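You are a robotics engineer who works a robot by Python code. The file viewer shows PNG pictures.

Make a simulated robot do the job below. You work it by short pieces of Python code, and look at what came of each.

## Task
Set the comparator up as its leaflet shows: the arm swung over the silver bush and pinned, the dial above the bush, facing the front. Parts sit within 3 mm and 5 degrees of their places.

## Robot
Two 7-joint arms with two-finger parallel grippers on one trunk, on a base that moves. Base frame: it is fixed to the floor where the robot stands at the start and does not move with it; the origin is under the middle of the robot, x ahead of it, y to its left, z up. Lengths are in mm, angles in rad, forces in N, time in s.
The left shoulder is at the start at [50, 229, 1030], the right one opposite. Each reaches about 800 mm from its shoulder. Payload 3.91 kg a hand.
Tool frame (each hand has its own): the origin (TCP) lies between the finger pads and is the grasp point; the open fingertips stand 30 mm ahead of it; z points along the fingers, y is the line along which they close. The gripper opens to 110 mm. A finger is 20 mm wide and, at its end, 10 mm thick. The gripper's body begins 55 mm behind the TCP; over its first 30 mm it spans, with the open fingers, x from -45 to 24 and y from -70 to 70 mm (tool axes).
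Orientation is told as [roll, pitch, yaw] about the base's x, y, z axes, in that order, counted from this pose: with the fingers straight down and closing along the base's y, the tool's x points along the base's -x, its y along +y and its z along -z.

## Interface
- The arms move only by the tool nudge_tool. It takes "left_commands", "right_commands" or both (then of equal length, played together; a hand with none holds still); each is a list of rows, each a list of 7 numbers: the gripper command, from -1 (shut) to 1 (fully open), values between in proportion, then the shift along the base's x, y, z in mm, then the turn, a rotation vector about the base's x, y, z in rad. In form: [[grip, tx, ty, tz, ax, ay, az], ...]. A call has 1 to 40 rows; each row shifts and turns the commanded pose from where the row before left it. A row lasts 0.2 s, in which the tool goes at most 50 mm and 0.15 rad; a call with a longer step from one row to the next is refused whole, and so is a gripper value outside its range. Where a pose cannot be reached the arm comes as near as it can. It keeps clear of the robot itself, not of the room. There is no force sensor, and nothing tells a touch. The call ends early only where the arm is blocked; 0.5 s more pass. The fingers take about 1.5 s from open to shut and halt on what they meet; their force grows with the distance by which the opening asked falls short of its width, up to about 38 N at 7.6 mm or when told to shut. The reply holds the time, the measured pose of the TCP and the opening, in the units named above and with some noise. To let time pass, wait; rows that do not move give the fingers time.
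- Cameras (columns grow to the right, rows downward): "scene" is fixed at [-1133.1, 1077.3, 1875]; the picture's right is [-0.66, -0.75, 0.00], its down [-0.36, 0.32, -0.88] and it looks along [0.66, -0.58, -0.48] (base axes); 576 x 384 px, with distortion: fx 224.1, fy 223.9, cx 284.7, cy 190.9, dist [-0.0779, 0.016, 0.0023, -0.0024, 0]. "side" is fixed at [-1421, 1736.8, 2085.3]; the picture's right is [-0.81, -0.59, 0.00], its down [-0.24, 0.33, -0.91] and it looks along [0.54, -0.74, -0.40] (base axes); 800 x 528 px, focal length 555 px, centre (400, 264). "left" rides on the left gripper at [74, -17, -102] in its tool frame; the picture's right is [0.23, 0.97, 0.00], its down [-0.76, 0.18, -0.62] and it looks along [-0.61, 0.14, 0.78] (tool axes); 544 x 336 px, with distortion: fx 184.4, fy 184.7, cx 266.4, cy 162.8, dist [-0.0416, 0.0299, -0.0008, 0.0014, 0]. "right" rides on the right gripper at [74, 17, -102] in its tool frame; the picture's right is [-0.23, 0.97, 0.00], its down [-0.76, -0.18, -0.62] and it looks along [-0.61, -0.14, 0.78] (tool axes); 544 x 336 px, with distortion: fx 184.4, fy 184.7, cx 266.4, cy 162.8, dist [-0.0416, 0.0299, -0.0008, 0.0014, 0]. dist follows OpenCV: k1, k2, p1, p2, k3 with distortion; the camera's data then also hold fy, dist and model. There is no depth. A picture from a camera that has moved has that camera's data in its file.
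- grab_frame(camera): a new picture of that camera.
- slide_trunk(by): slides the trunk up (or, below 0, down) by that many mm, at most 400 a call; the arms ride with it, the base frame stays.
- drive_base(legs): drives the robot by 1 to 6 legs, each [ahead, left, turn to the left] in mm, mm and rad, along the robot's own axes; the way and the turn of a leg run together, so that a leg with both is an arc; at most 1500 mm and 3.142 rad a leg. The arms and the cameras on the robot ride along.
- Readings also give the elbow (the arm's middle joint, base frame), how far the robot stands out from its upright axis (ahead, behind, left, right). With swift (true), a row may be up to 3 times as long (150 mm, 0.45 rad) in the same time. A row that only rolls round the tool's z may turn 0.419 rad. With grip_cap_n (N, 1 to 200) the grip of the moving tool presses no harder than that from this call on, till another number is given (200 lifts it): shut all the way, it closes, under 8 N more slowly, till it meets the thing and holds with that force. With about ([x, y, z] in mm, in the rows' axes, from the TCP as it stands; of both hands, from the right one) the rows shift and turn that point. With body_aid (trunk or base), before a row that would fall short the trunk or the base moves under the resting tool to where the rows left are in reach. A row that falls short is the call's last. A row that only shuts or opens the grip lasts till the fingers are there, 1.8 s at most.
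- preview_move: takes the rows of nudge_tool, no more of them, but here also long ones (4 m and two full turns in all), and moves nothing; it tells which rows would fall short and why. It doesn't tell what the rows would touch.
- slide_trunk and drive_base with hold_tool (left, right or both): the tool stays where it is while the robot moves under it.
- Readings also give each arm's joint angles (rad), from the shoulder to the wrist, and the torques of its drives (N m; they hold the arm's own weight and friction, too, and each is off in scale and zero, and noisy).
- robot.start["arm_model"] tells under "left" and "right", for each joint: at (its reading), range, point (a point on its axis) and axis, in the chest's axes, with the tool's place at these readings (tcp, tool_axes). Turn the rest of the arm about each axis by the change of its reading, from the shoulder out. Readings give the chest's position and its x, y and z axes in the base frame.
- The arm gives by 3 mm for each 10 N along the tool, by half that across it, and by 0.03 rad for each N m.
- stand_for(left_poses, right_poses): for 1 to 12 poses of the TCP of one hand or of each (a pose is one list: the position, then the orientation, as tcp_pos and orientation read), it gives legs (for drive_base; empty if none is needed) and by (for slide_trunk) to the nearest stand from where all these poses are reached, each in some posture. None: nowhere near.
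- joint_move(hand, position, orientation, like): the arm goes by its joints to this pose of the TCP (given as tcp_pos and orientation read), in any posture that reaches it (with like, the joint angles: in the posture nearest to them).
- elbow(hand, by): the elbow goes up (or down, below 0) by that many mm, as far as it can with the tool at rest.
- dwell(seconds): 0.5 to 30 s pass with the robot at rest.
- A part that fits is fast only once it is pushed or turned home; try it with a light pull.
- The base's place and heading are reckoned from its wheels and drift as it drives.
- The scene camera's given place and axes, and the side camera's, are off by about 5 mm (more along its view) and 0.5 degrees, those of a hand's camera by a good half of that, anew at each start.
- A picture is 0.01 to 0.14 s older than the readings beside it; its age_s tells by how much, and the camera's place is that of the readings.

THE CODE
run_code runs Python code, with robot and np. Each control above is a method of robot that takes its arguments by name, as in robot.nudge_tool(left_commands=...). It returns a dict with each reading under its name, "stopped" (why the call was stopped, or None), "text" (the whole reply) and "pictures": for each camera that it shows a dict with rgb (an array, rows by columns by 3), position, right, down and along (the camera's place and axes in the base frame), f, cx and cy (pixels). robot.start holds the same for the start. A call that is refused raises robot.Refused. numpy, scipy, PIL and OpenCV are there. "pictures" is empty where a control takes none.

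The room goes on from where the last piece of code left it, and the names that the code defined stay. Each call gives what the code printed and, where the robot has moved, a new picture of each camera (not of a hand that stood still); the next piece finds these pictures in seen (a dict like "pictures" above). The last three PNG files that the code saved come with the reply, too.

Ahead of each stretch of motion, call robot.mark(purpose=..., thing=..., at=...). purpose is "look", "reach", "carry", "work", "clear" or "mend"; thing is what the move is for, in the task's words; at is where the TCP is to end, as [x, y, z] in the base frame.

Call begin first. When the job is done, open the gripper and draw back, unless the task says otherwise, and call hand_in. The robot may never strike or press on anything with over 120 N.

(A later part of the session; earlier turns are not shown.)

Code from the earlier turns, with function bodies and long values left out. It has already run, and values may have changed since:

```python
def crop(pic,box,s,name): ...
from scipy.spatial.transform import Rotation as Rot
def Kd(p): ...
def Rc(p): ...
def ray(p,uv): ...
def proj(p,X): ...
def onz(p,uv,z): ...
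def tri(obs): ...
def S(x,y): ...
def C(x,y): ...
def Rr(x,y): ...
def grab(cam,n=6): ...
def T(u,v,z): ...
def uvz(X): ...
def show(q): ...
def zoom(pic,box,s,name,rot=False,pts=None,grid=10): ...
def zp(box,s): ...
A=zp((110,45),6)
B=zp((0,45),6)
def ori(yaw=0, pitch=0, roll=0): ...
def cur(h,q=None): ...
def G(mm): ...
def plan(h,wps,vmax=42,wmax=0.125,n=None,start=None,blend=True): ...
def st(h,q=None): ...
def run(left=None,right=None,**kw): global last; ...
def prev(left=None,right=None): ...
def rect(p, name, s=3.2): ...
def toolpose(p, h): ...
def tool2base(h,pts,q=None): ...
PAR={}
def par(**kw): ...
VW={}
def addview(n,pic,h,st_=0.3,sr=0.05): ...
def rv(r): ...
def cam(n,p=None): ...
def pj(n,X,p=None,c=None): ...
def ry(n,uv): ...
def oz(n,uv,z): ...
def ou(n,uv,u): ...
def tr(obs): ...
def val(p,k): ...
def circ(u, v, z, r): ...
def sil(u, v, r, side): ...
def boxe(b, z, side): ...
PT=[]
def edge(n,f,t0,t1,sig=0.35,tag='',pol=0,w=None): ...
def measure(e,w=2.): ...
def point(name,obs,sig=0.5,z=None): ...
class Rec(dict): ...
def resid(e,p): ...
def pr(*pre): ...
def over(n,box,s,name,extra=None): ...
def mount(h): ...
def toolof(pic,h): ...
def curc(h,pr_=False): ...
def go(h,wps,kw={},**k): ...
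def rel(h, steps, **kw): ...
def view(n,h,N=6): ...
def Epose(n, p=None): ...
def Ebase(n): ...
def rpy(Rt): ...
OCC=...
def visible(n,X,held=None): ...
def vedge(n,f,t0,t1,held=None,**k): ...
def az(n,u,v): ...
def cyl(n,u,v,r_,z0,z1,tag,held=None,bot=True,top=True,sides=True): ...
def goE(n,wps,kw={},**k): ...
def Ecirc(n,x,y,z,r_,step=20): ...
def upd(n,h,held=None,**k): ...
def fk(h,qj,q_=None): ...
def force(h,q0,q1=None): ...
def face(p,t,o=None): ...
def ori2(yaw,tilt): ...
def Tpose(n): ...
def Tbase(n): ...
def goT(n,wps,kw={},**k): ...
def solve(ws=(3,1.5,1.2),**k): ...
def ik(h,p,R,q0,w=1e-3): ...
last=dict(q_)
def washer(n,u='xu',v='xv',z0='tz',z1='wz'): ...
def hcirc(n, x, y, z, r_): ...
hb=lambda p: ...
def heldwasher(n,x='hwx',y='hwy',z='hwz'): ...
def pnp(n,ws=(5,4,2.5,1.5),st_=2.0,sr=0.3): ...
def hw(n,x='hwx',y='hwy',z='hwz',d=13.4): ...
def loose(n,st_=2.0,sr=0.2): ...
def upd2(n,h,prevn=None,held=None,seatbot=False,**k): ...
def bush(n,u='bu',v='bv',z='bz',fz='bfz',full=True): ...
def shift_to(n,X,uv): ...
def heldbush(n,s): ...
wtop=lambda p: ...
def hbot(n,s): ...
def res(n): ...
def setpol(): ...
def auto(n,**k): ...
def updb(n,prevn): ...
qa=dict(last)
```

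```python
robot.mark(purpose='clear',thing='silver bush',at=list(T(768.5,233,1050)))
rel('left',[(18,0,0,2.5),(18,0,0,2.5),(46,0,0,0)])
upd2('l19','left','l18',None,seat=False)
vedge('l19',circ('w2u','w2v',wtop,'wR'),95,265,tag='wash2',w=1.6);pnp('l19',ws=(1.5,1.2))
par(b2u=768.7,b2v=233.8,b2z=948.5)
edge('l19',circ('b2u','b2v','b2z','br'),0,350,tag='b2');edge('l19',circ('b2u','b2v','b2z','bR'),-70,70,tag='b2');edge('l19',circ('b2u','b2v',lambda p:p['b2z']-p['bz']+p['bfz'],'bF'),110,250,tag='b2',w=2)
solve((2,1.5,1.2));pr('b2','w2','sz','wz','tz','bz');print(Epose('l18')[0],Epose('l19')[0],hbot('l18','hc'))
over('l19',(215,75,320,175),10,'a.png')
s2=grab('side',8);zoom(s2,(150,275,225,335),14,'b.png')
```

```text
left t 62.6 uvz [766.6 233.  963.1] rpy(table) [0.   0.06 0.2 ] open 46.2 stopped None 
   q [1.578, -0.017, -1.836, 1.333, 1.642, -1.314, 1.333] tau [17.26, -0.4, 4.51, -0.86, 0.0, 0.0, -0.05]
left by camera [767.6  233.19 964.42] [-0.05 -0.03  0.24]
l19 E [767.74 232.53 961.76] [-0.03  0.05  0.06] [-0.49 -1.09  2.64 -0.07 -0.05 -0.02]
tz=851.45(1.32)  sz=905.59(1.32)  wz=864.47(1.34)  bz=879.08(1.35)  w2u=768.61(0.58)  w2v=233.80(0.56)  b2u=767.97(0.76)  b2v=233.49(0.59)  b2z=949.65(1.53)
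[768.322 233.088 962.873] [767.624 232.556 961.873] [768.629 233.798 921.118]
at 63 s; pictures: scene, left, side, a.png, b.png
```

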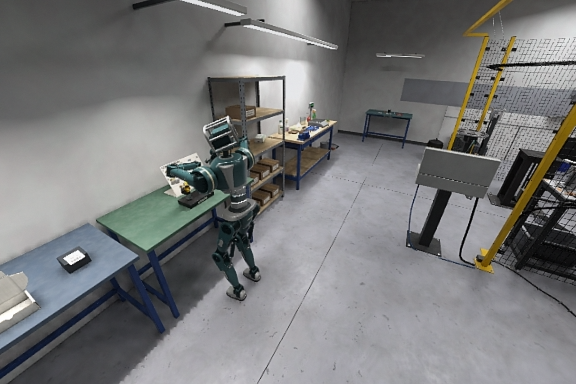

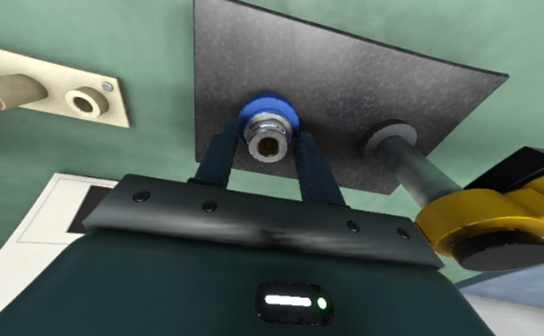

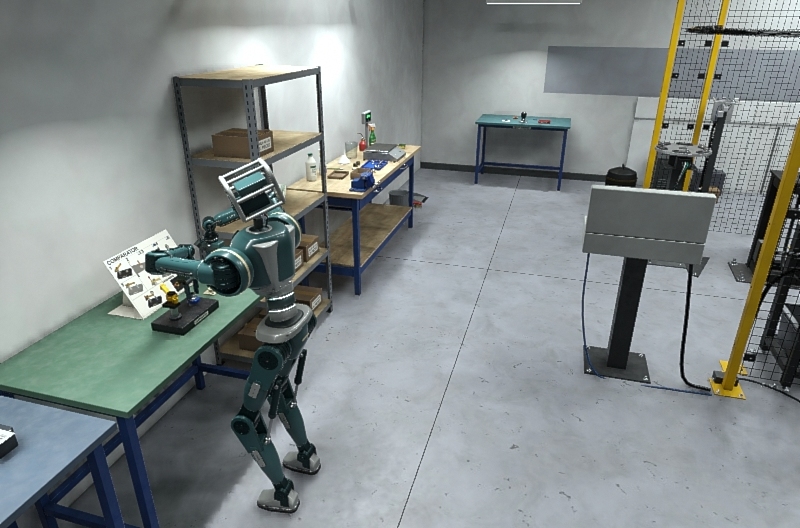

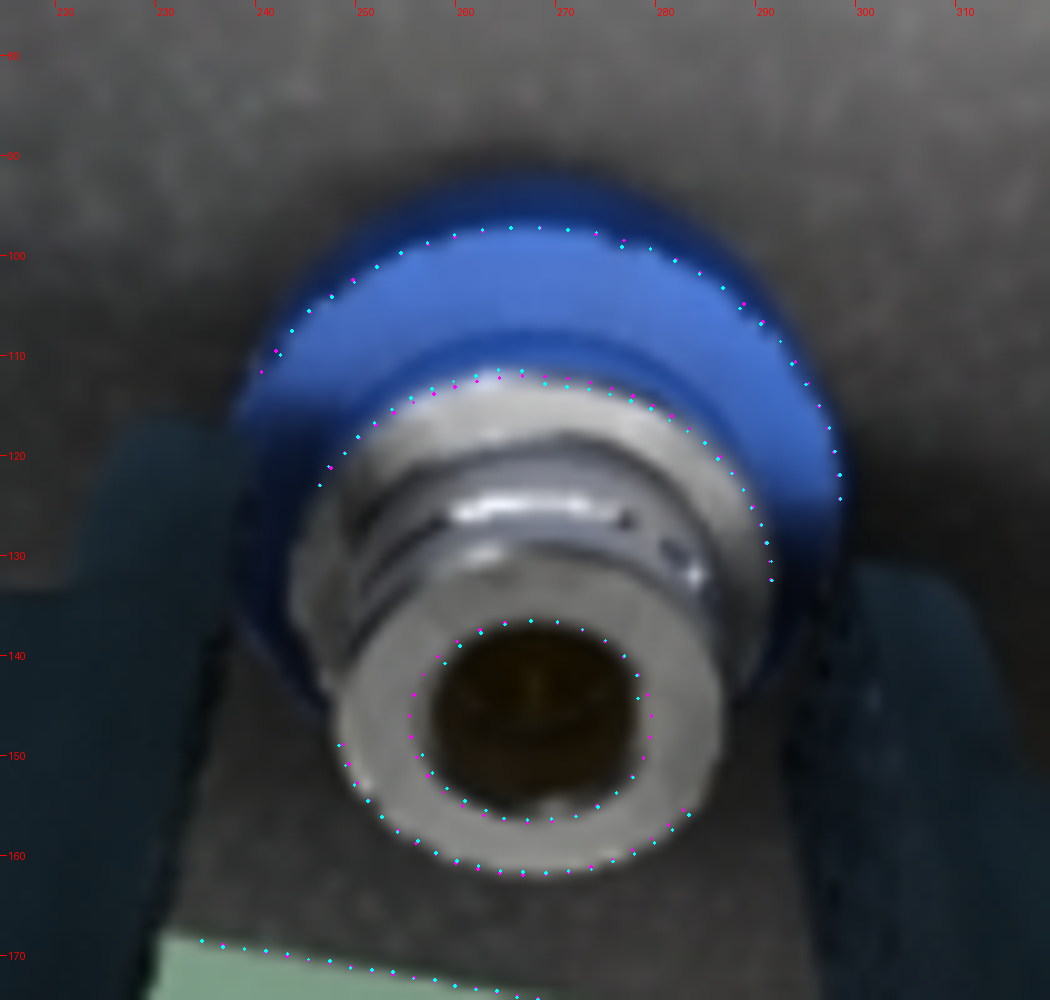

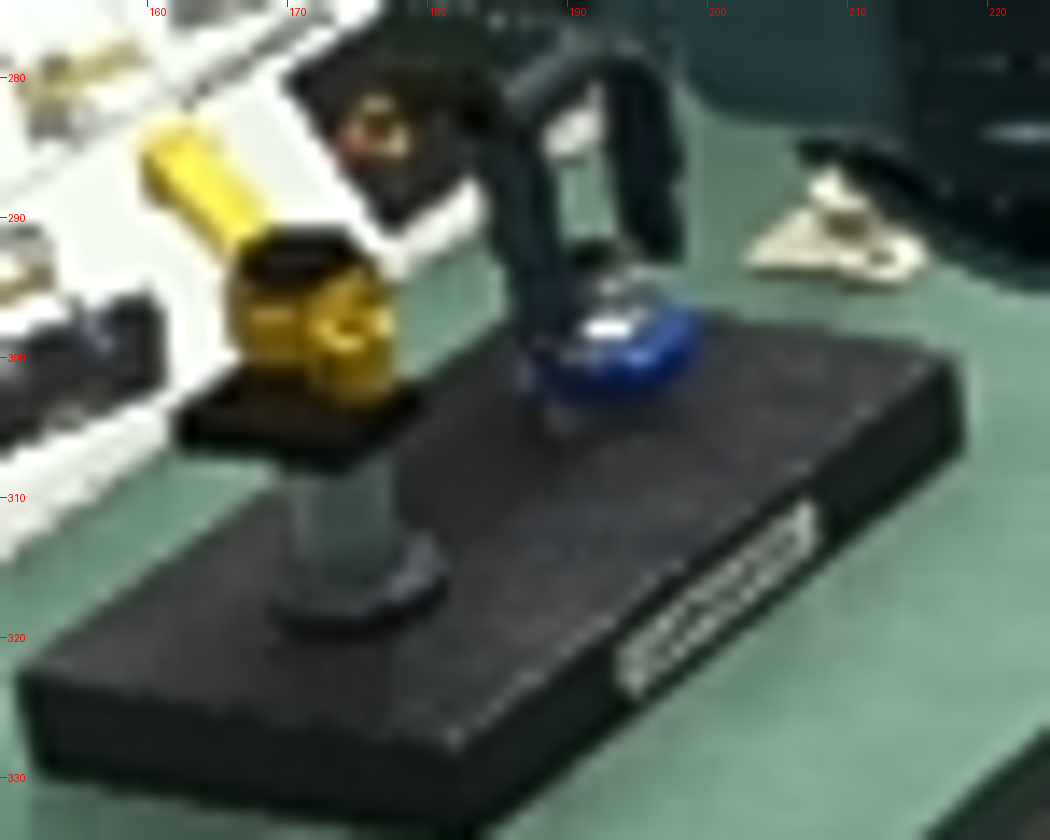

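```python
for n,a,b in [('tail eye',(1240,318),(663,475)),('lock hole',(1286,387),(783,543)),('cap',(1177,447),(600,560)),('tip eye',(1019,705),(503,724))]:
    print(n,tr([('r1',A(*a)),('l1',B(*b))]))
X0=tr([('r1',A(1177,447)),('l1',B(600,560))])[0];X1=tr([('r1',A(1019,705)),('l1',B(503,724))])[0]
par(cu=X0[0],cv=X0[1],cz=X0[2],cR=19,cF=25,cfz=897,cc=14,aa=np.degrees(np.arctan2(X1[1]-X0[1],X1[0]-X0[0])),aL=121.5,aT=42,az1=X1[2]+.5,az0=X1[2]-19,aR=11,ar=4,aQ=14,aq=5,aH=24.5,aw=8)
def au(L,a='aa',s=1): return lambda p:p['cu']+s*val(p,L)*np.cos(np.radians(p[a]))
def av(L,a='aa',s=1): return lambda p:p['cv']+s*val(p,L)*np.sin(np.radians(p[a]))
def armpts(a='aa'):
    t=np.arange(0,360,12)
    return np.vstack([circ('cu','cv','cz','cR')(PAR,t),circ('cu','cv','az1','aH')(PAR,t),circ('cu','cv','az0','aH')(PAR,t),circ('cu','cv','cfz','cF')(PAR,t),
      circ(au('aL',a),av('aL',a),'az1','aR')(PAR,t),circ(au('aL',a),av('aL',a),'az1','ar')(PAR,t[::2]),circ(au('aT',a,-1),av('aT',a,-1),'az1','aQ')(PAR,t),circ(au('aT',a,-1),av('aT',a,-1),'az1','aq')(PAR,t[::2]),circ(au('aT',a,-1),av('aT',a,-1),'az0','aQ')(PAR,t)])
over('l11',(330,90,544,230),7,'a.png',extra=armpts());over('r1',(265,80,335,175),12,'b.png',extra=armpts());over('r12',(350,20,544,210),6,'c.png',extra=armpts())
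```

```text
tail eye (array([ 732.045,  389.242, 1004.873]), [array([0., 0.]), array([-0., -0.])])
lock hole (array([767.54 , 407.186, 982.997]), [array([-0. , -0.1]), array([0. , 0.1])])
cap (array([ 766.473,  365.486, 1012.988]), [array([0., 0.]), array([-0., -0.])])
tip eye (array([ 866.031,  296.439, 1004.267]), [array([-0.1, -0.1]), array([0. , 0.1])])
at 63 s; pictures: a.png, b.png, c.png
```

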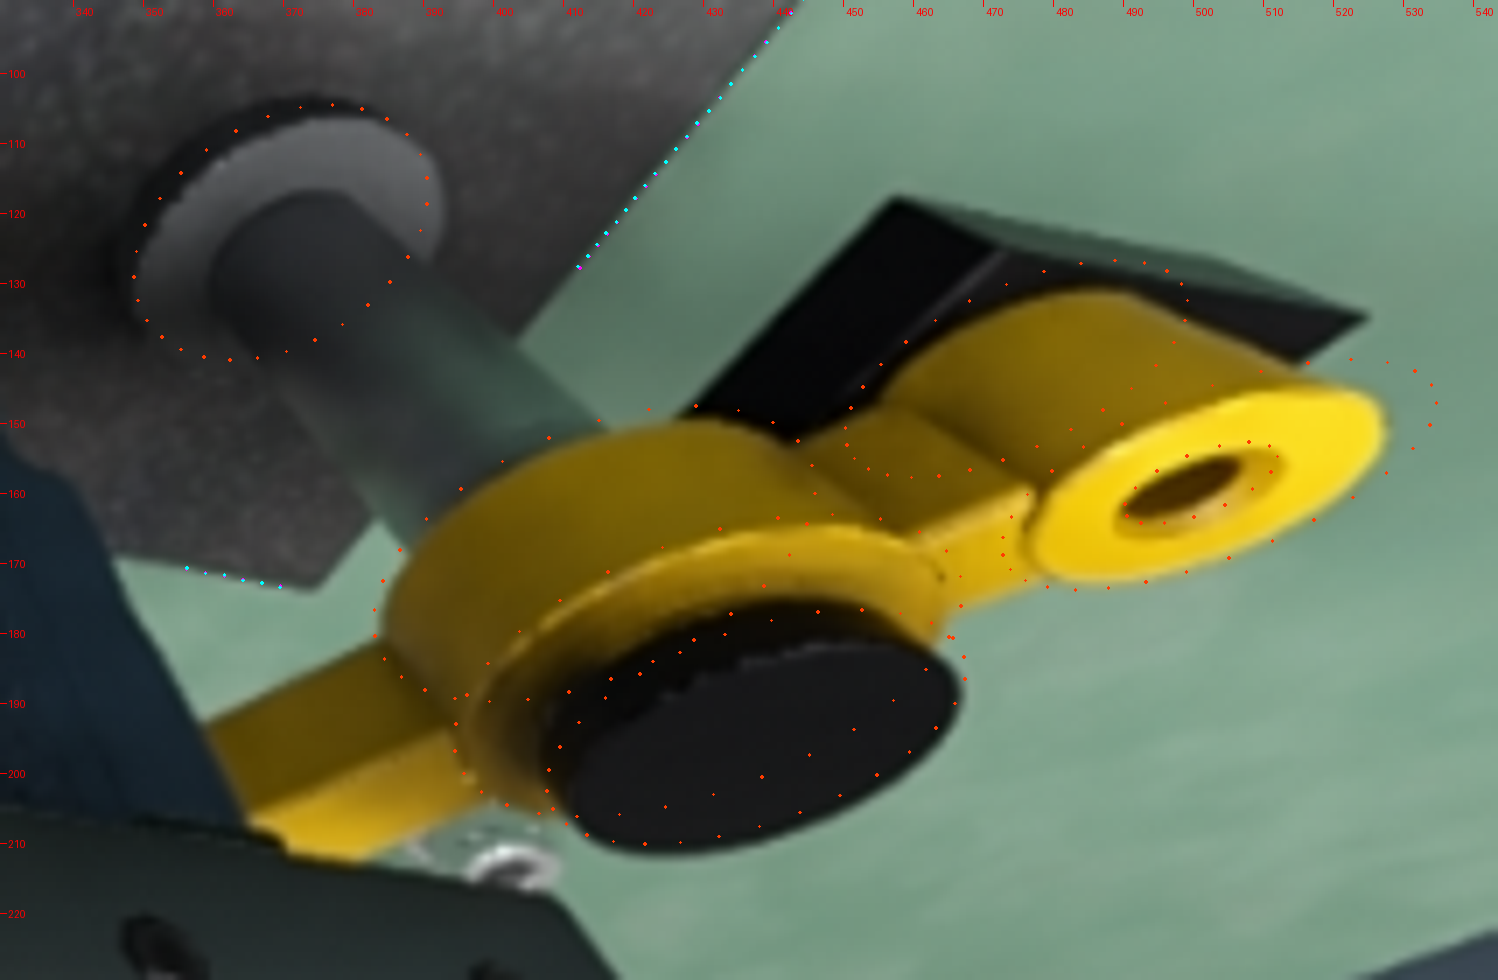

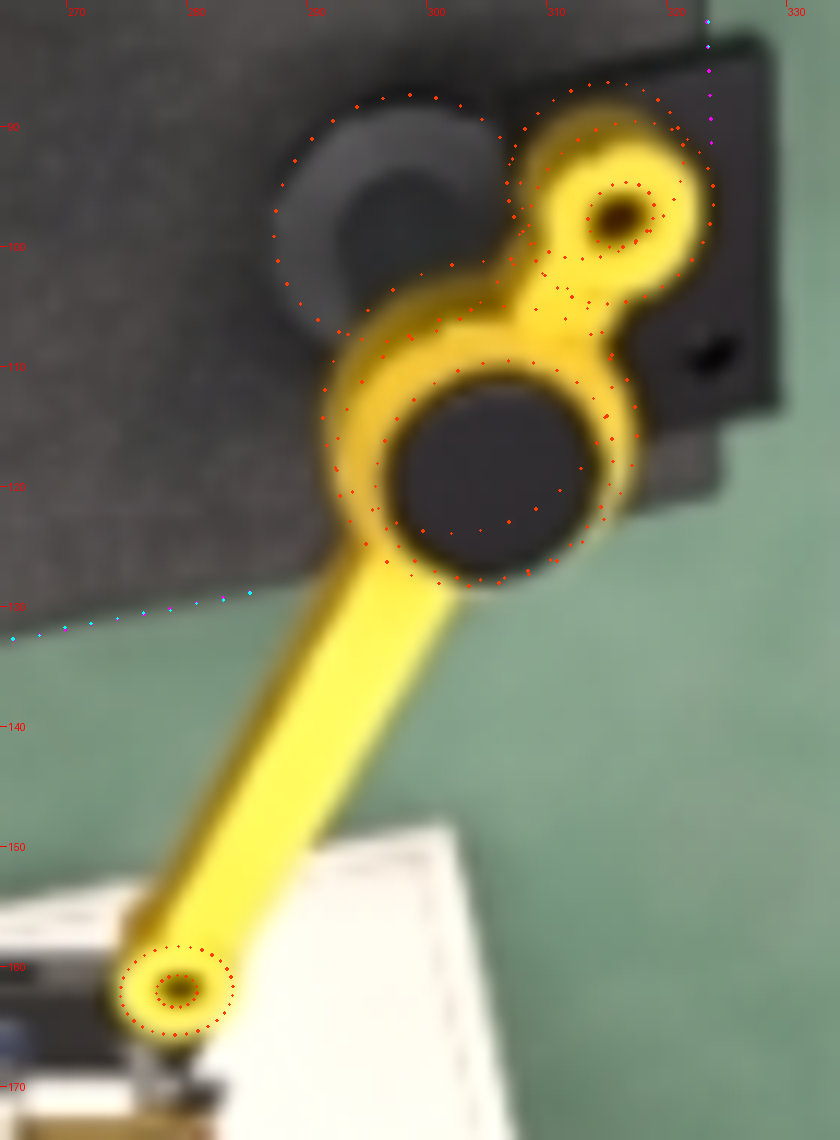

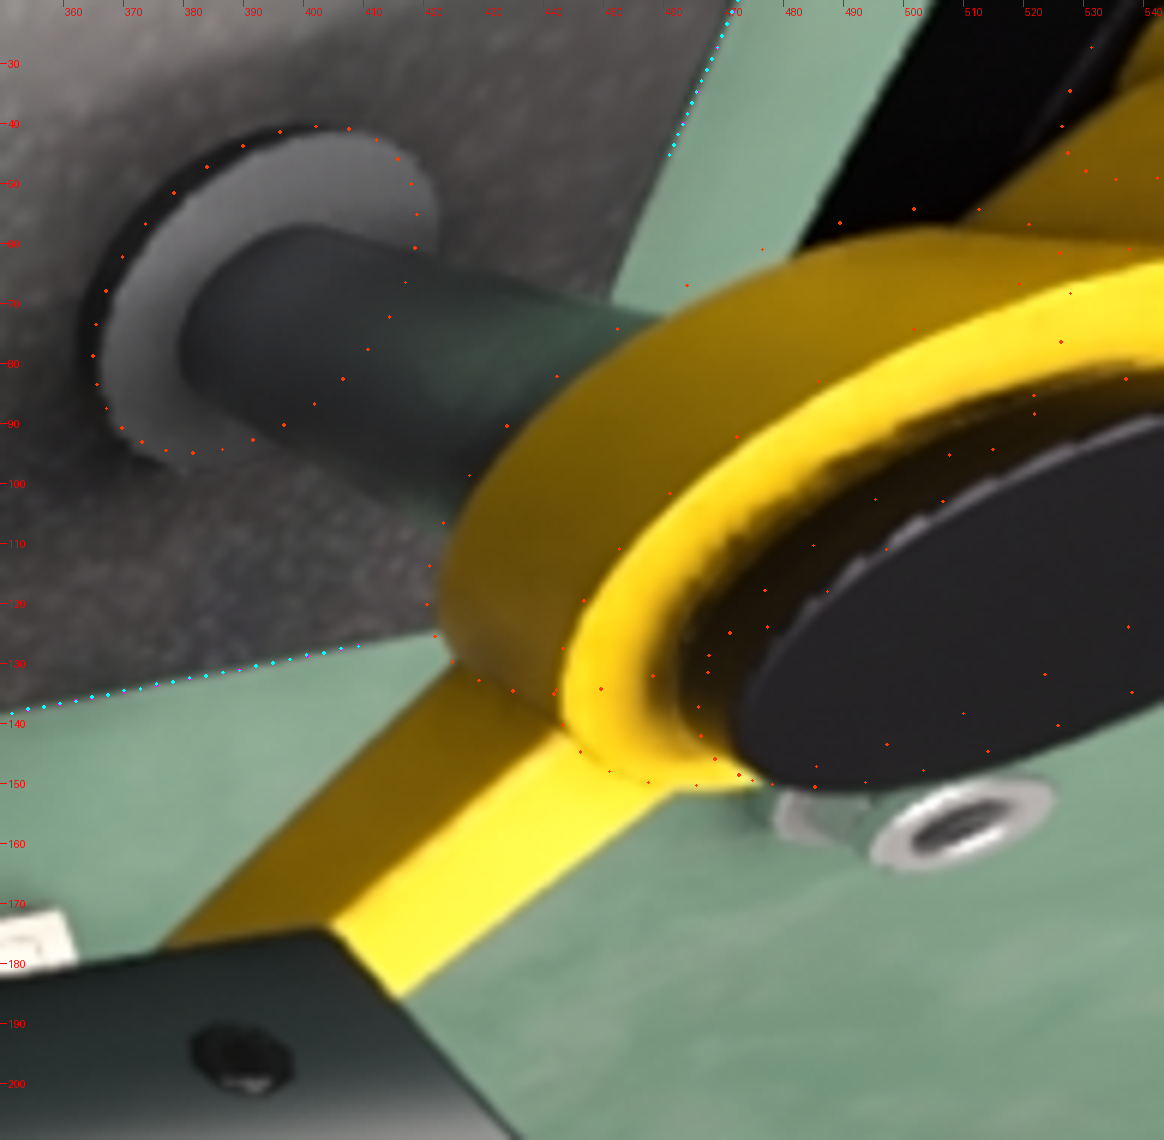

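```python
PAR.update(cu=767.4,cv=365.6,cz=1014.3,cR=18.2,cF=25,cfz=901,aH=24,az1=1005,az0=985.5,aQ=12.5,aT=41.7,aL=120.5,aR=11.3,aq=5.2)
del OCC['col'];par(cc=14)
OCC.update(col=('c','cu','cv','cc','Bz',985),hub=('c','cu','cv','aH','az0','az1'),cap=('c','cu','cv','cR','az1','cz'),tail=('c',au('aT','aa',-1),av('aT','aa',-1),'aQ','az0','az1'))
for n in ('l11','l15','l7','r12','r1','l1'):
    a=az(n,'cu','cv')
    vedge(n,circ('cu','cv','cz','cR'),a+100,a+260,tag='cap')
    vedge(n,circ('cu','cv','cfz','cF'),a-100,a+100,tag='cfl',w=2) if n not in('r1','l1') else None
    if n not in('r1','l1'):
        vedge(n,circ('cu','cv','cfz','cc'),a-70,a+70,tag='col0',w=2)
        vedge(n,circ('cu','cv','az0','aH'),a-60,a+20,tag='hub0')
    if n in('l11','r1','l1'):
        vedge(n,circ(au('aT','aa',-1),av('aT','aa',-1),'az1','aQ'),40,260,tag='tail');vedge(n,circ(au('aT','aa',-1),av('aT','aa',-1),'az1','aq'),0,345,tag='tailh')
tipf=lambda p:np.array([au('aL')(p),av('aL')(p),p['az1']])
PT.append(dict(n='r1',f=tipf,uv=np.array(A(1019,705)),sig=.4,tag='tip'));PT.append(dict(n='l1',f=tipf,uv=np.array(B(503,724)),sig=.4,tag='tip'))
point('lock',[('r1',zp((265,80),12)(712,358)),('l1',B(783,543))],sig=.4)
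solve((3,2.5,2,1.5,1.2));pr('c','a','lock','su','sv','By','Bu','Bv')
print('hub->seat',np.degrees(np.arctan2(PAR['sv']-PAR['cv'],PAR['su']-PAR['cu'])),'lock->hub',np.degrees(np.arctan2(PAR['cv']-PAR['lockv'],PAR['cu']-PAR['locku'])))
over('l11',(330,90,544,230),7,'a.png');over('r1',(265,80,335,175),12,'b.png',extra=armpts())
```

```text
Bu=767.61(0.58)  Bv=295.64(0.57)  By=0.37(0.08)  su=768.67(0.55)  sv=234.03(0.55)  cu=767.35(0.64)  cv=365.26(0.66)  cz=1015.38(1.29)  cR=17.49(0.18)  cF=25.72(0.13)  cfz=902.34(1.36)  cc=13.35(0.16)  aa=-34.86(0.22)  aL=120.00(0.97)  aT=41.80(0.19)  az1=1004.68(1.29)  az0=986.41(1.33)  aR=11.00(30.00)  ar=4.00(30.00)  aQ=12.08(0.14)  aq=3.98(0.12)  aH=24.18(0.29)  aw=8.00(30.00)  locku=767.93(1.12)  lockv=407.05(0.92)  lockz=983.21(1.86)
hub->seat -89.42211464589047 lock->hub -90.79868013269027
at 63 s; pictures: a.png, b.png
```

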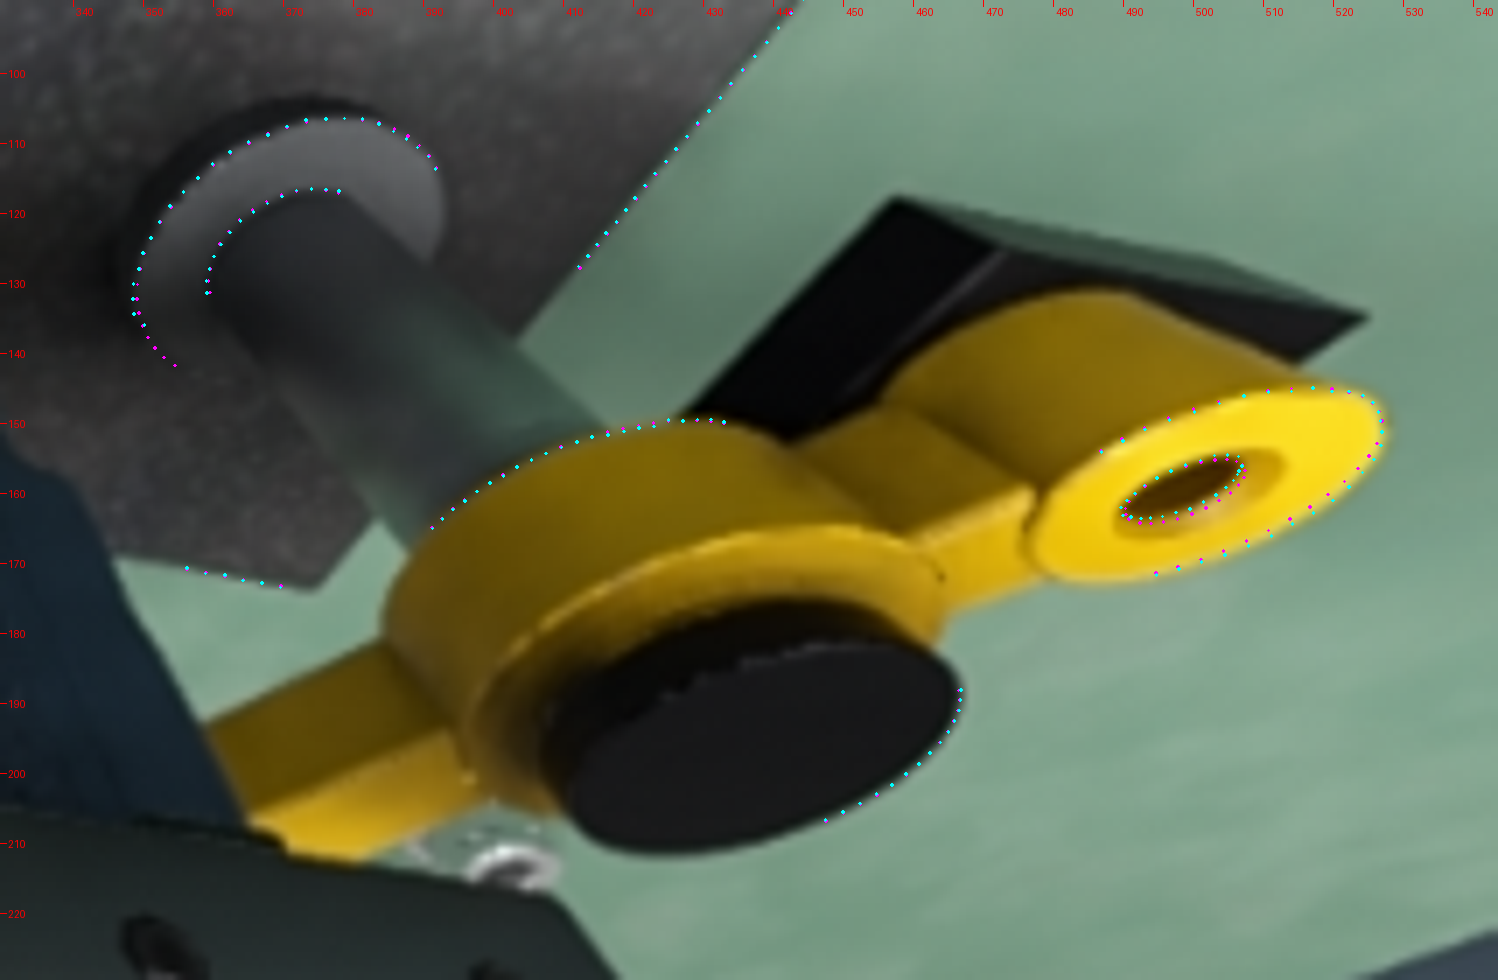

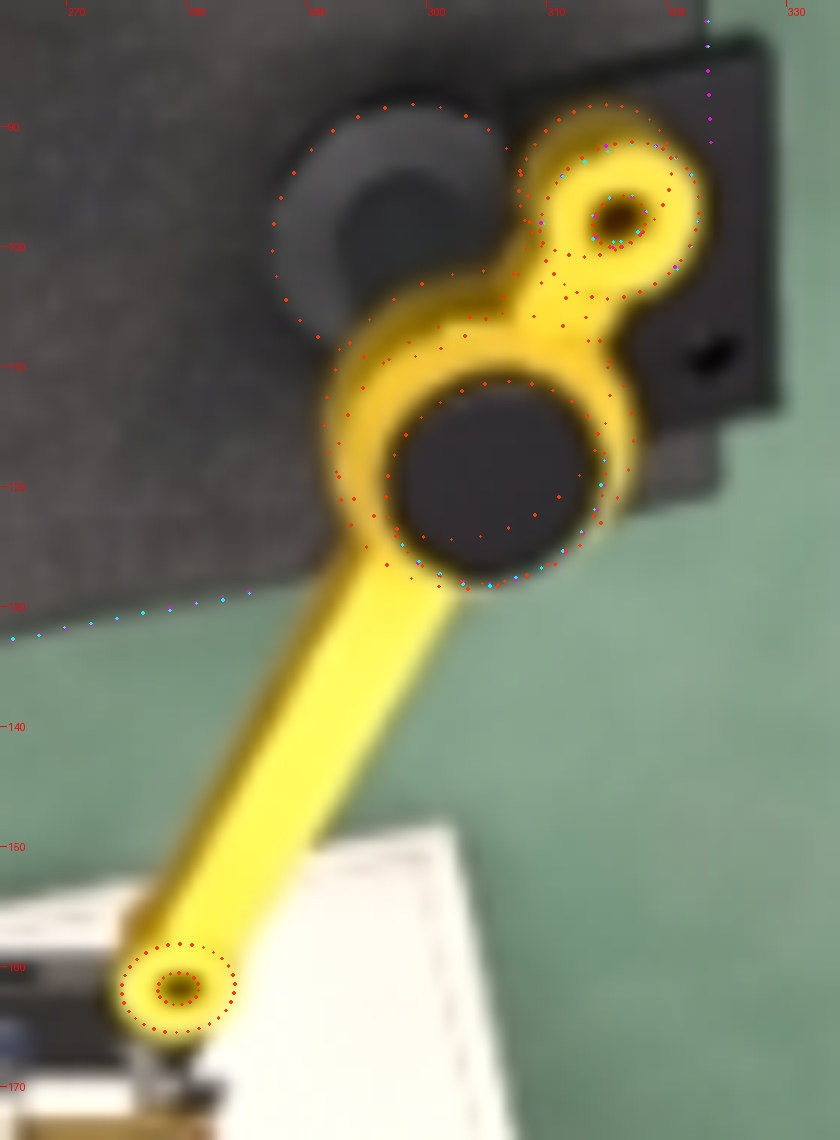

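```python
def onarm(r_,a,z): return T(PAR['cu']+r_*np.cos(np.radians(a)),PAR['cv']+r_*np.sin(np.radians(a)),z)
a0=PAR['aa']
robot.mark(purpose='reach',thing='arm of the comparator',at=list(onarm(88,a0,1019)))
rows=plan('left',[(T(768,233,1000),ori(),46),(T(780,245,1048),ori(-8),44),(T(820,293,1066),ori(-28),42),(onarm(88,a0,1052),ori(a0),42)],start=Ebase('l19'),vmax=32)
pv_=robot.preview_move(left_commands=rows)['text'];assert 'every row' in pv_,pv_
run(left=rows)
OCC['bush']=('c','su','sv',20,919,950)
def bar(off,z,a='aa'):   # long edge of the bar; t = distance from the hinge
    def f(p,t,o=None):
        c_,s_=np.cos(np.radians(p[a])),np.sin(np.radians(p[a]));w=off*p['aw']
        return np.c_[p['cu']+t*c_-w*s_,p['cv']+t*s_+w*c_,np.full(len(t),val(p,z))]
    return f
view('l20','left');loose('l20')
over('l20',(130,0,400,210),5,'a.png',extra=np.vstack([armpts(),bar(1,1003)(PAR,np.arange(25,110,5.)),bar(-1,1003)(PAR,np.arange(25,110,5.))]))
```

```text
left t 65.0 uvz [ 838.7  316.7 1050.6] rpy(table) [ -0.06  -0.17 -34.75] open 42.2 stopped None 
   q [1.67, 0.169, -1.698, 1.25, 1.7, -1.496, 0.452] tau [19.61, -0.14, 4.41, -0.71, 0.01, -0.03, 0.07]
at 65 s; pictures: scene, left, side, a.png
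```

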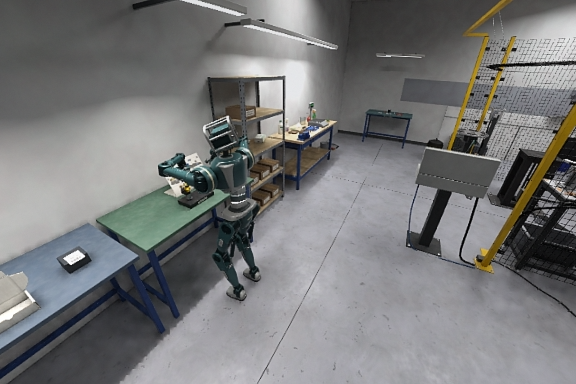

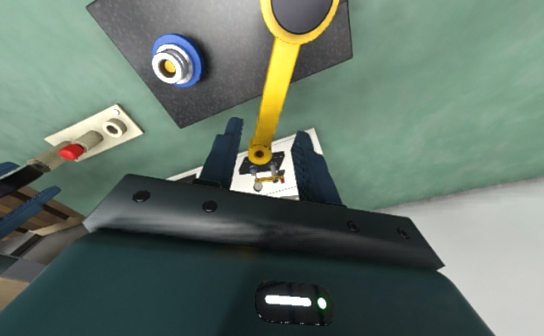

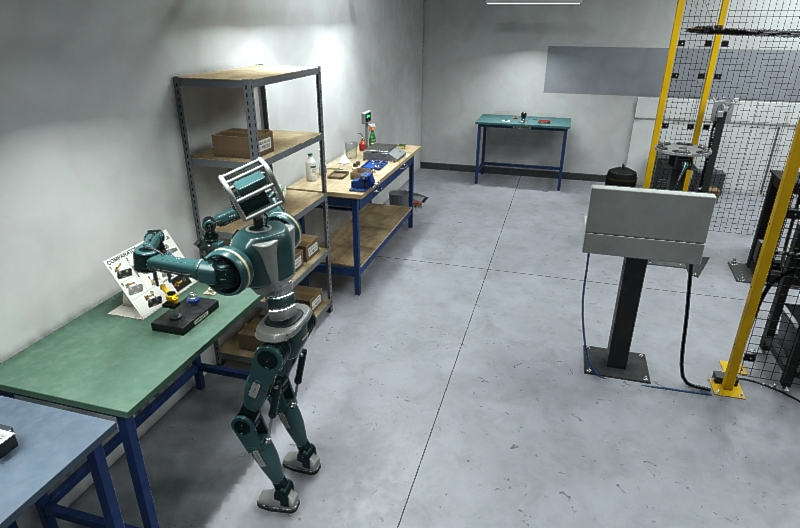

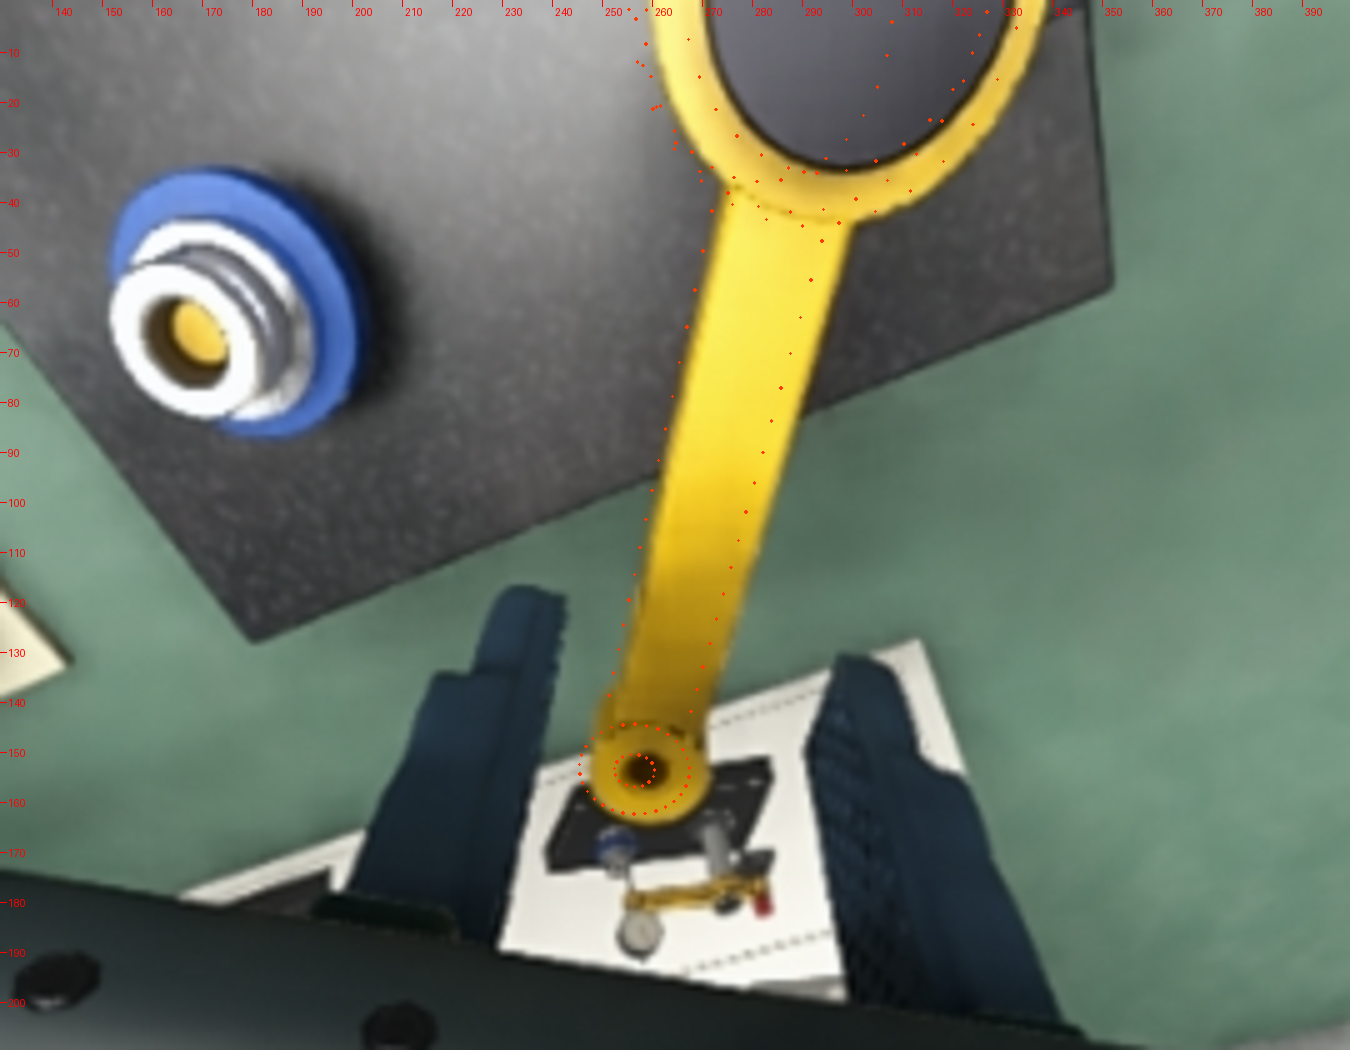

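```python
_visible=visible
ARMA=['aa']
def visible(n,X,held=None):
    ok=_visible(n,X,held);o,_=cam(n);a=np.radians(PAR[ARMA[0]])
    for z in (988,996,1003):
        s=(z-o[2])/(X[:,2]-o[2]);Q=o+(X-o)*s[:,None];d=Q[:,:2]-[PAR['cu'],PAR['cv']];x=d@[np.cos(a),np.sin(a)];y=d@[-np.sin(a),np.cos(a)]
        ok&=~((X[:,2]<975)&(s>0)&(x>-56)&(x<134)&(abs(y)<13))
    return ok
def armedges(n,a='aa',held=None,tip=True):
    for s_ in (-1,1): vedge(n,bar(s_,lambda p:p['az1']-2,a),28,106,held,tag='bar')
    vedge(n,circ('cu','cv','cz','cR'),0,359,held,tag='cap')
    if tip: vedge(n,circ(au('aL',a),av('aL',a),'az1','aR'),PAR[a]-110,PAR[a]+110,held,tag='tipR');vedge(n,circ(au('aL',a),av('aL',a),lambda p:p['az1']-.7,'ar'),0,340,held,tag='tipr')
auto('l20',seat=False);print(pnp('l20'))
PAR.update(aw=8.5,aR=12);armedges('l20')
solve((2,1.5,1.2));res('l20');pr('c','a');eo,Rt=Epose('l20');print(eo,rpy(Rt),Tpose('l20')[0])
over('l20',(130,0,400,210),5,'a.png')
a0=PAR['aa'];assert abs(a0+34.9)<1
def barpose(a,z):  # E origin such that the bar is centred on the pads (pads' middle is at y=+0.9 in E)
    return onarm(88,a,z)-0.9*T(-np.sin(np.radians(a)),np.cos(np.radians(a)),0)
goE('l20',[(barpose(a0,1019.5),ori(a0),30)],vmax=12)
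upd2('l21','left','l20',None,seat=False);armedges('l21');pnp('l21',ws=(1.5,1.2));res('l21');eo,Rt=Epose('l21');print(eo,rpy(Rt),uvz(barpose(a0,1019.5)))
over('l21',(130,0,400,210),5,'b.png')
```

```text
[-2.595 -0.628  1.593 -0.084 -0.105  0.064]
BB 30 / 30 0.04 0.11 | BB 28 / 28 0.01 0.05 | BL 23 / 23 -0.01 0.14 | BR 30 / 30 -0.07 0.14 | KF 30 / 30 0.26 0.07 | KB 17 / 17 -0.01 0.06 | KL 18 / 18 -0.23 0.07 | KR 4 / 4 -0.01 0.07 | k1bot 10 / 10 -0.05 0.14 | k2bot 8 / 8 -0.11 0.15 | k2sil 4 / 4 0.03 0.04 | k2sil 7 / 7 0.23 0.08 | k3bot 4 / 4 -0.28 0.27 | bar 29 / 30 0.00 0.45 | bar 30 / 30 0.02 0.25 | cap 15 / 15 0.03 0.10 | cap 24 / 24 0.05 0.14 | tipR 19 / 20 -0.05 0.31 | tipr 9 / 10 -0.01 0.17 | 
cu=767.53(0.62)  cv=365.29(0.64)  cz=1015.22(1.29)  cR=17.72(0.13)  cF=25.75(0.13)  cfz=902.28(1.35)  cc=13.37(0.16)  aa=-34.70(0.10)  aL=119.49(0.37)  aT=41.86(0.19)  az1=1004.69(1.29)  az0=986.38(1.32)  aR=12.27(0.21)  ar=4.31(0.18)  aQ=12.07(0.14)  aq=3.98(0.12)  aH=24.23(0.29)  aw=8.94(0.10)
[ 839.408  315.724 1050.491] [ -0.101   0.05  -34.828] [ 840.115  315.992 1050.422]
left t 66.7 uvz [ 839.9  313.9 1020.6] rpy(table) [  0.34  -0.17 -34.7 ] open 30.2 stopped None 
   q [1.649, 0.157, -1.754, 1.248, 1.693, -1.433, 0.459] tau [20.0, 0.36, 4.49, -0.72, 0.01, -0.05, 0.01]
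l21 E [ 839.    313.46 1020.9 ] [  0.36  -0.16 -34.86] [-2.07 -0.12  1.4  -0.04 -0.07 -0.  ]
BB 30 / 30 -0.04 0.10 | BB 8 / 8 -0.04 0.04 | BB 24 / 24 0.07 0.04 | BL 25 / 25 0.04 0.15 | BR 30 / 30 -0.02 0.13 | KF 30 / 30 0.10 0.06 | KB 7 / 7 -0.12 0.04 | KL 20 / 20 -0.23 0.05 | KR 5 / 5 0.01 0.04 | k1bot 11 / 11 -0.20 0.15 | k2bot 7 / 7 -0.06 0.13 | bar 26 / 30 -0.32 0.52 | bar 29 / 30 -0.03 0.33 | cap 17 / 17 -0.06 0.10 | cap 29 / 29 0.08 0.34 | tipr 8 / 8 -0.15 0.06 | 
[ 839.148  313.474 1020.798] [  0.327  -0.122 -34.868] [ 839.361  314.453 1019.5  ]
at 67 s; pictures: scene, left, side, a.png, b.png
```

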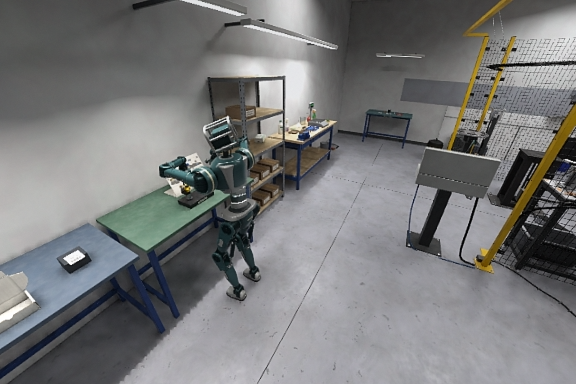

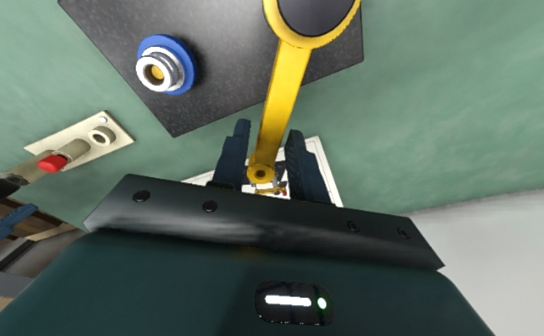

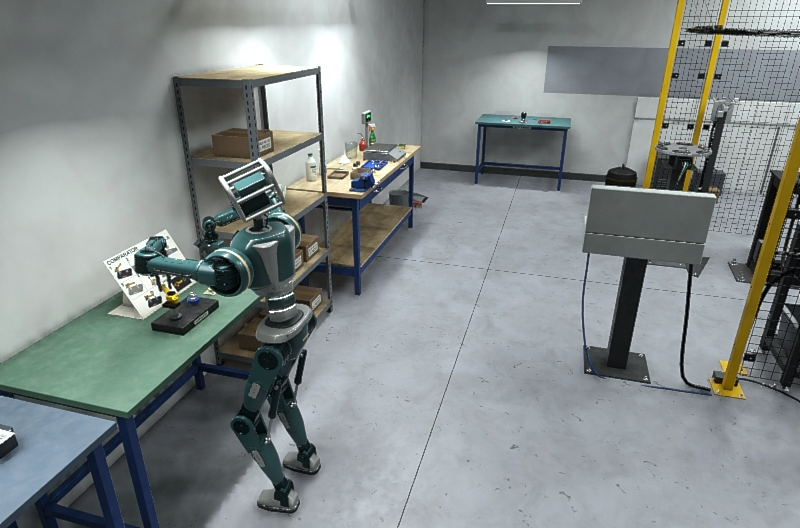

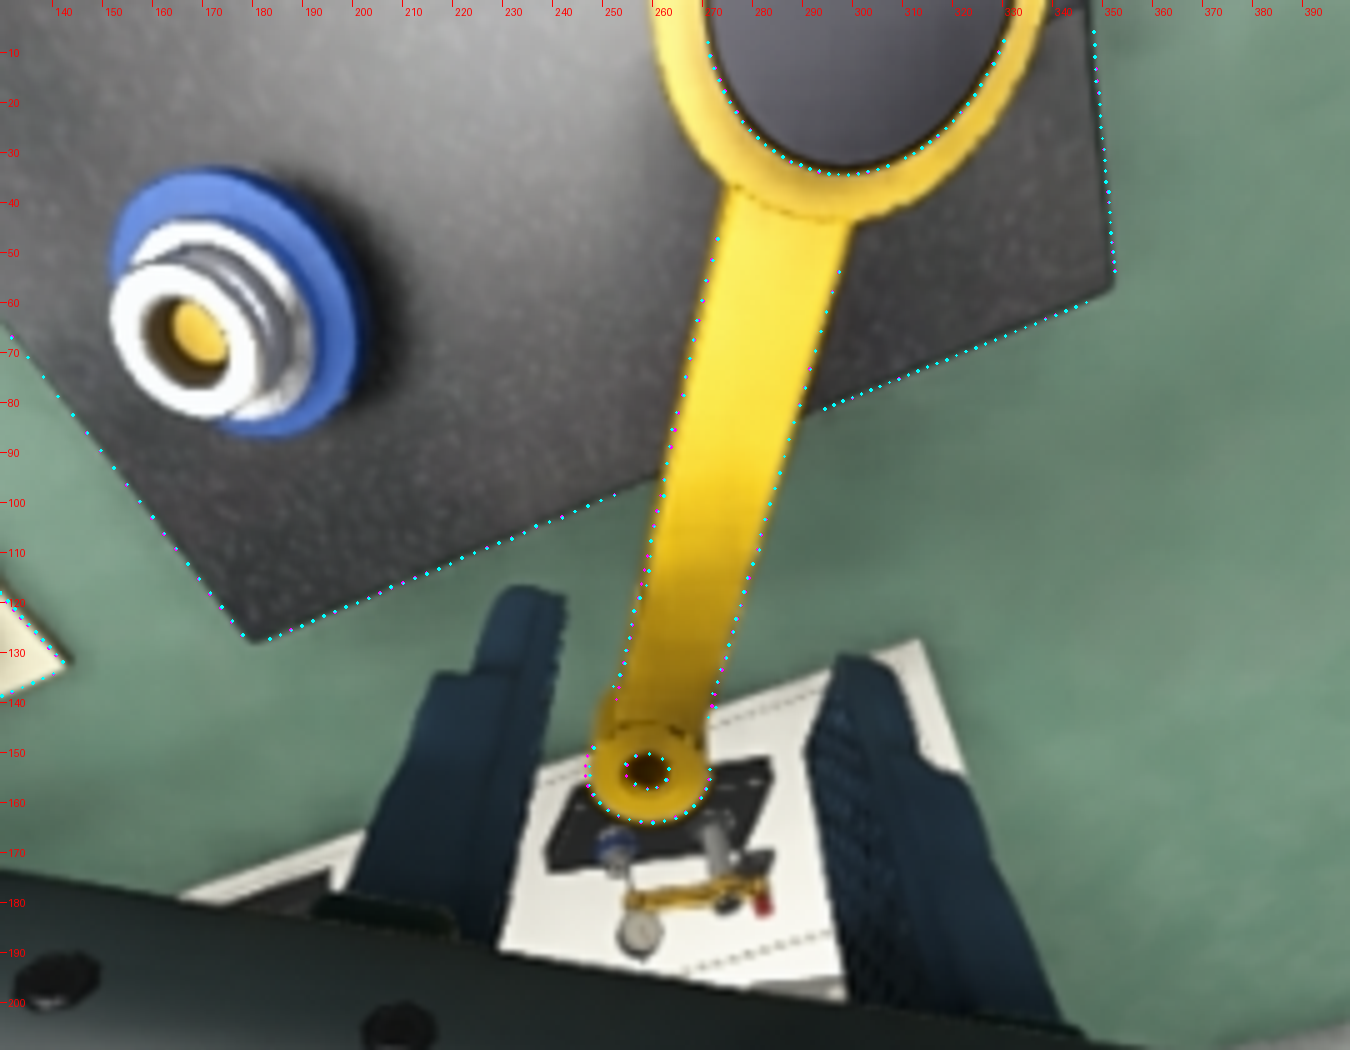

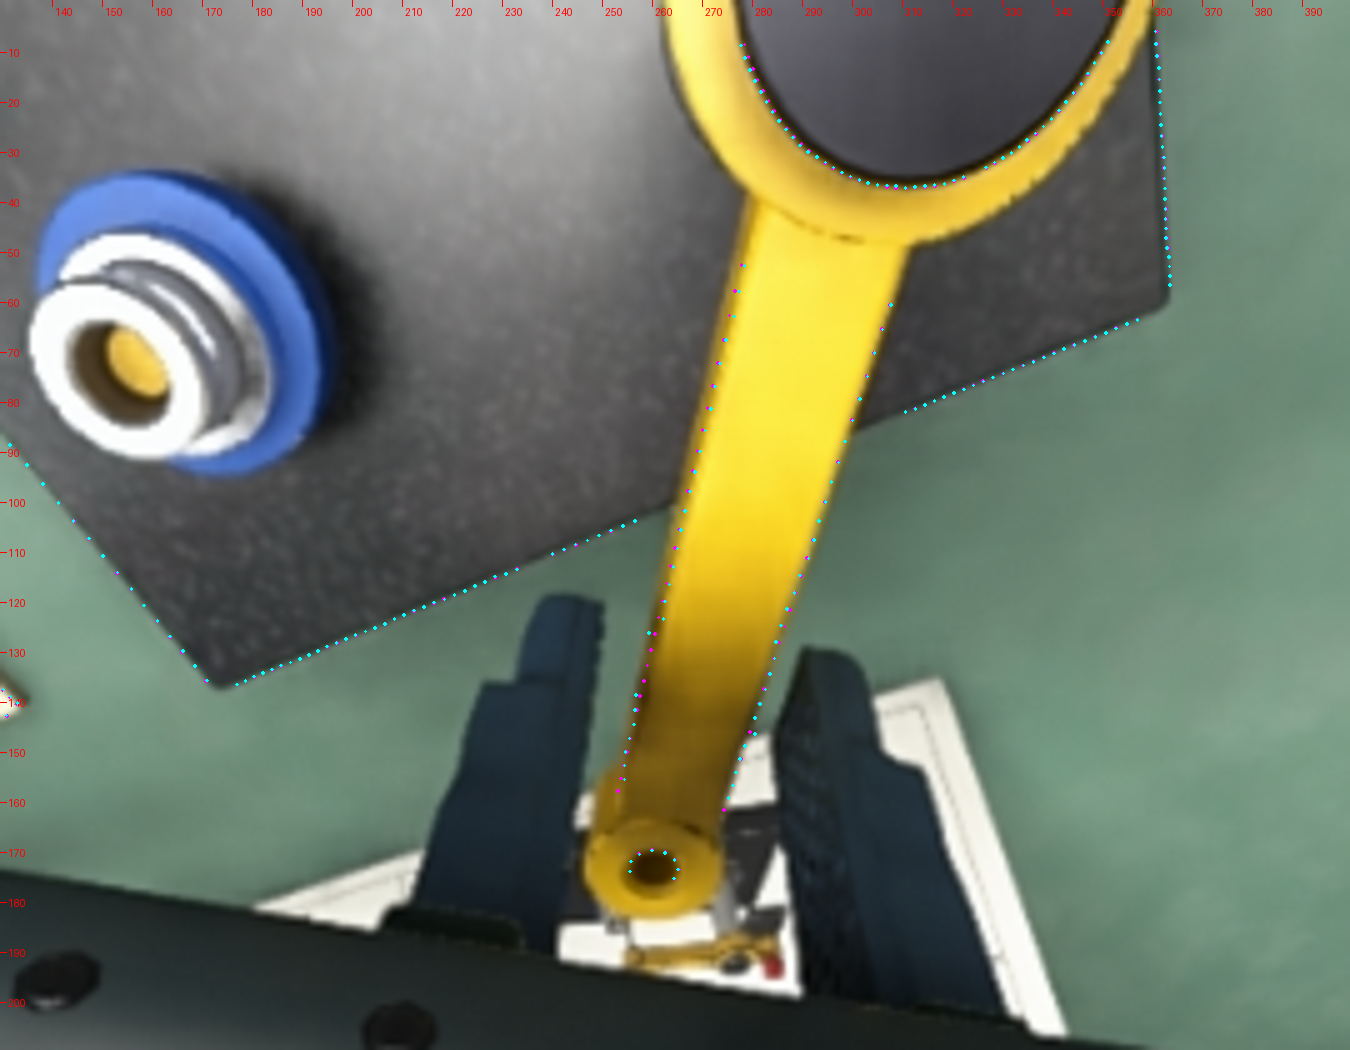

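```python
qa=dict(last)
rel('left',[(14.5,0,0,0),(14.5,0,0,0)])
print('F',force('left',qa));qa=dict(last)
robot.mark(purpose='work',thing='arm of the comparator',at=list(barpose(-89.5,1020)))
def swing(n,da,N,w=14.5):
    p,R=Ebase(n);c_=T(PAR['cu'],PAR['cv'],p[2]);k=np.minimum(1,np.minimum(np.arange(1,N+1),np.arange(N,0,-1))/2.5);s=np.cumsum(k)/k.sum()*np.radians(da);rows=[];pp=p;ap=0
    for a in s:
        pn=c_+Rot.from_rotvec([0,0,a]).apply(p-c_);rows.append([G(w),*map(float,pn-pp),0,0,float(a-ap)]);pp=pn;ap=a
    return rows
run(left=swing('l21',-12,4));print('F',force('left',qa))
par(a2=PAR['aa']-12);ARMA[0]='a2';OCC.pop('tail')
upd2('l22','left','l21',None,seat=False);res('l22')
over('l22',(130,0,400,210),5,'a.png',extra=np.vstack([armpts('a2'),bar(1,1003,'a2')(PAR,np.arange(25,110,5.))]))
```

```text
left t 67.6 uvz [ 840.   314.1 1020.8] rpy(table) [  0.11  -0.17 -34.98] open 18.1 stopped None 
   q [1.649, 0.159, -1.752, 1.248, 1.693, -1.433, 0.456] tau [19.12, -0.06, 4.52, 0.07, 0.35, -0.08, 0.36]
left by camera [ 840.45  314.58 1022.59] [  0.18  -0.34 -34.91]
F [-1.6 -0.7 -0.8]
left t 68.6 uvz [ 828.5  300.8 1022.1] rpy(table) [  0.11  -0.4  -46.67] open 18.1 stopped None 
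   q [1.641, 0.145, -1.735, 1.281, 1.679, -1.436, 0.298] tau [18.51, 0.11, 4.55, 0.53, 0.34, -0.25, 0.13]
F [-0.7  0.4 -0.3]
l22 E [ 827.43  300.67 1021.3 ] [  0.08  -0.27 -46.65] [-0.64 -0.63  0.95 -0.09 -0.14  0.16]
BF 30 / 30 0.15 0.05 | BB 6 / 6 -0.11 0.06 | BB 30 / 30 -0.06 0.10 | BL 14 / 14 -0.09 0.11 | BR 30 / 30 0.12 0.15 | KF 7 / 7 -0.15 0.06 | KL 14 / 14 -0.05 0.04 | k1bot 6 / 6 -0.17 0.26 |
at 69 s; pictures: scene, left, side, a.png
```

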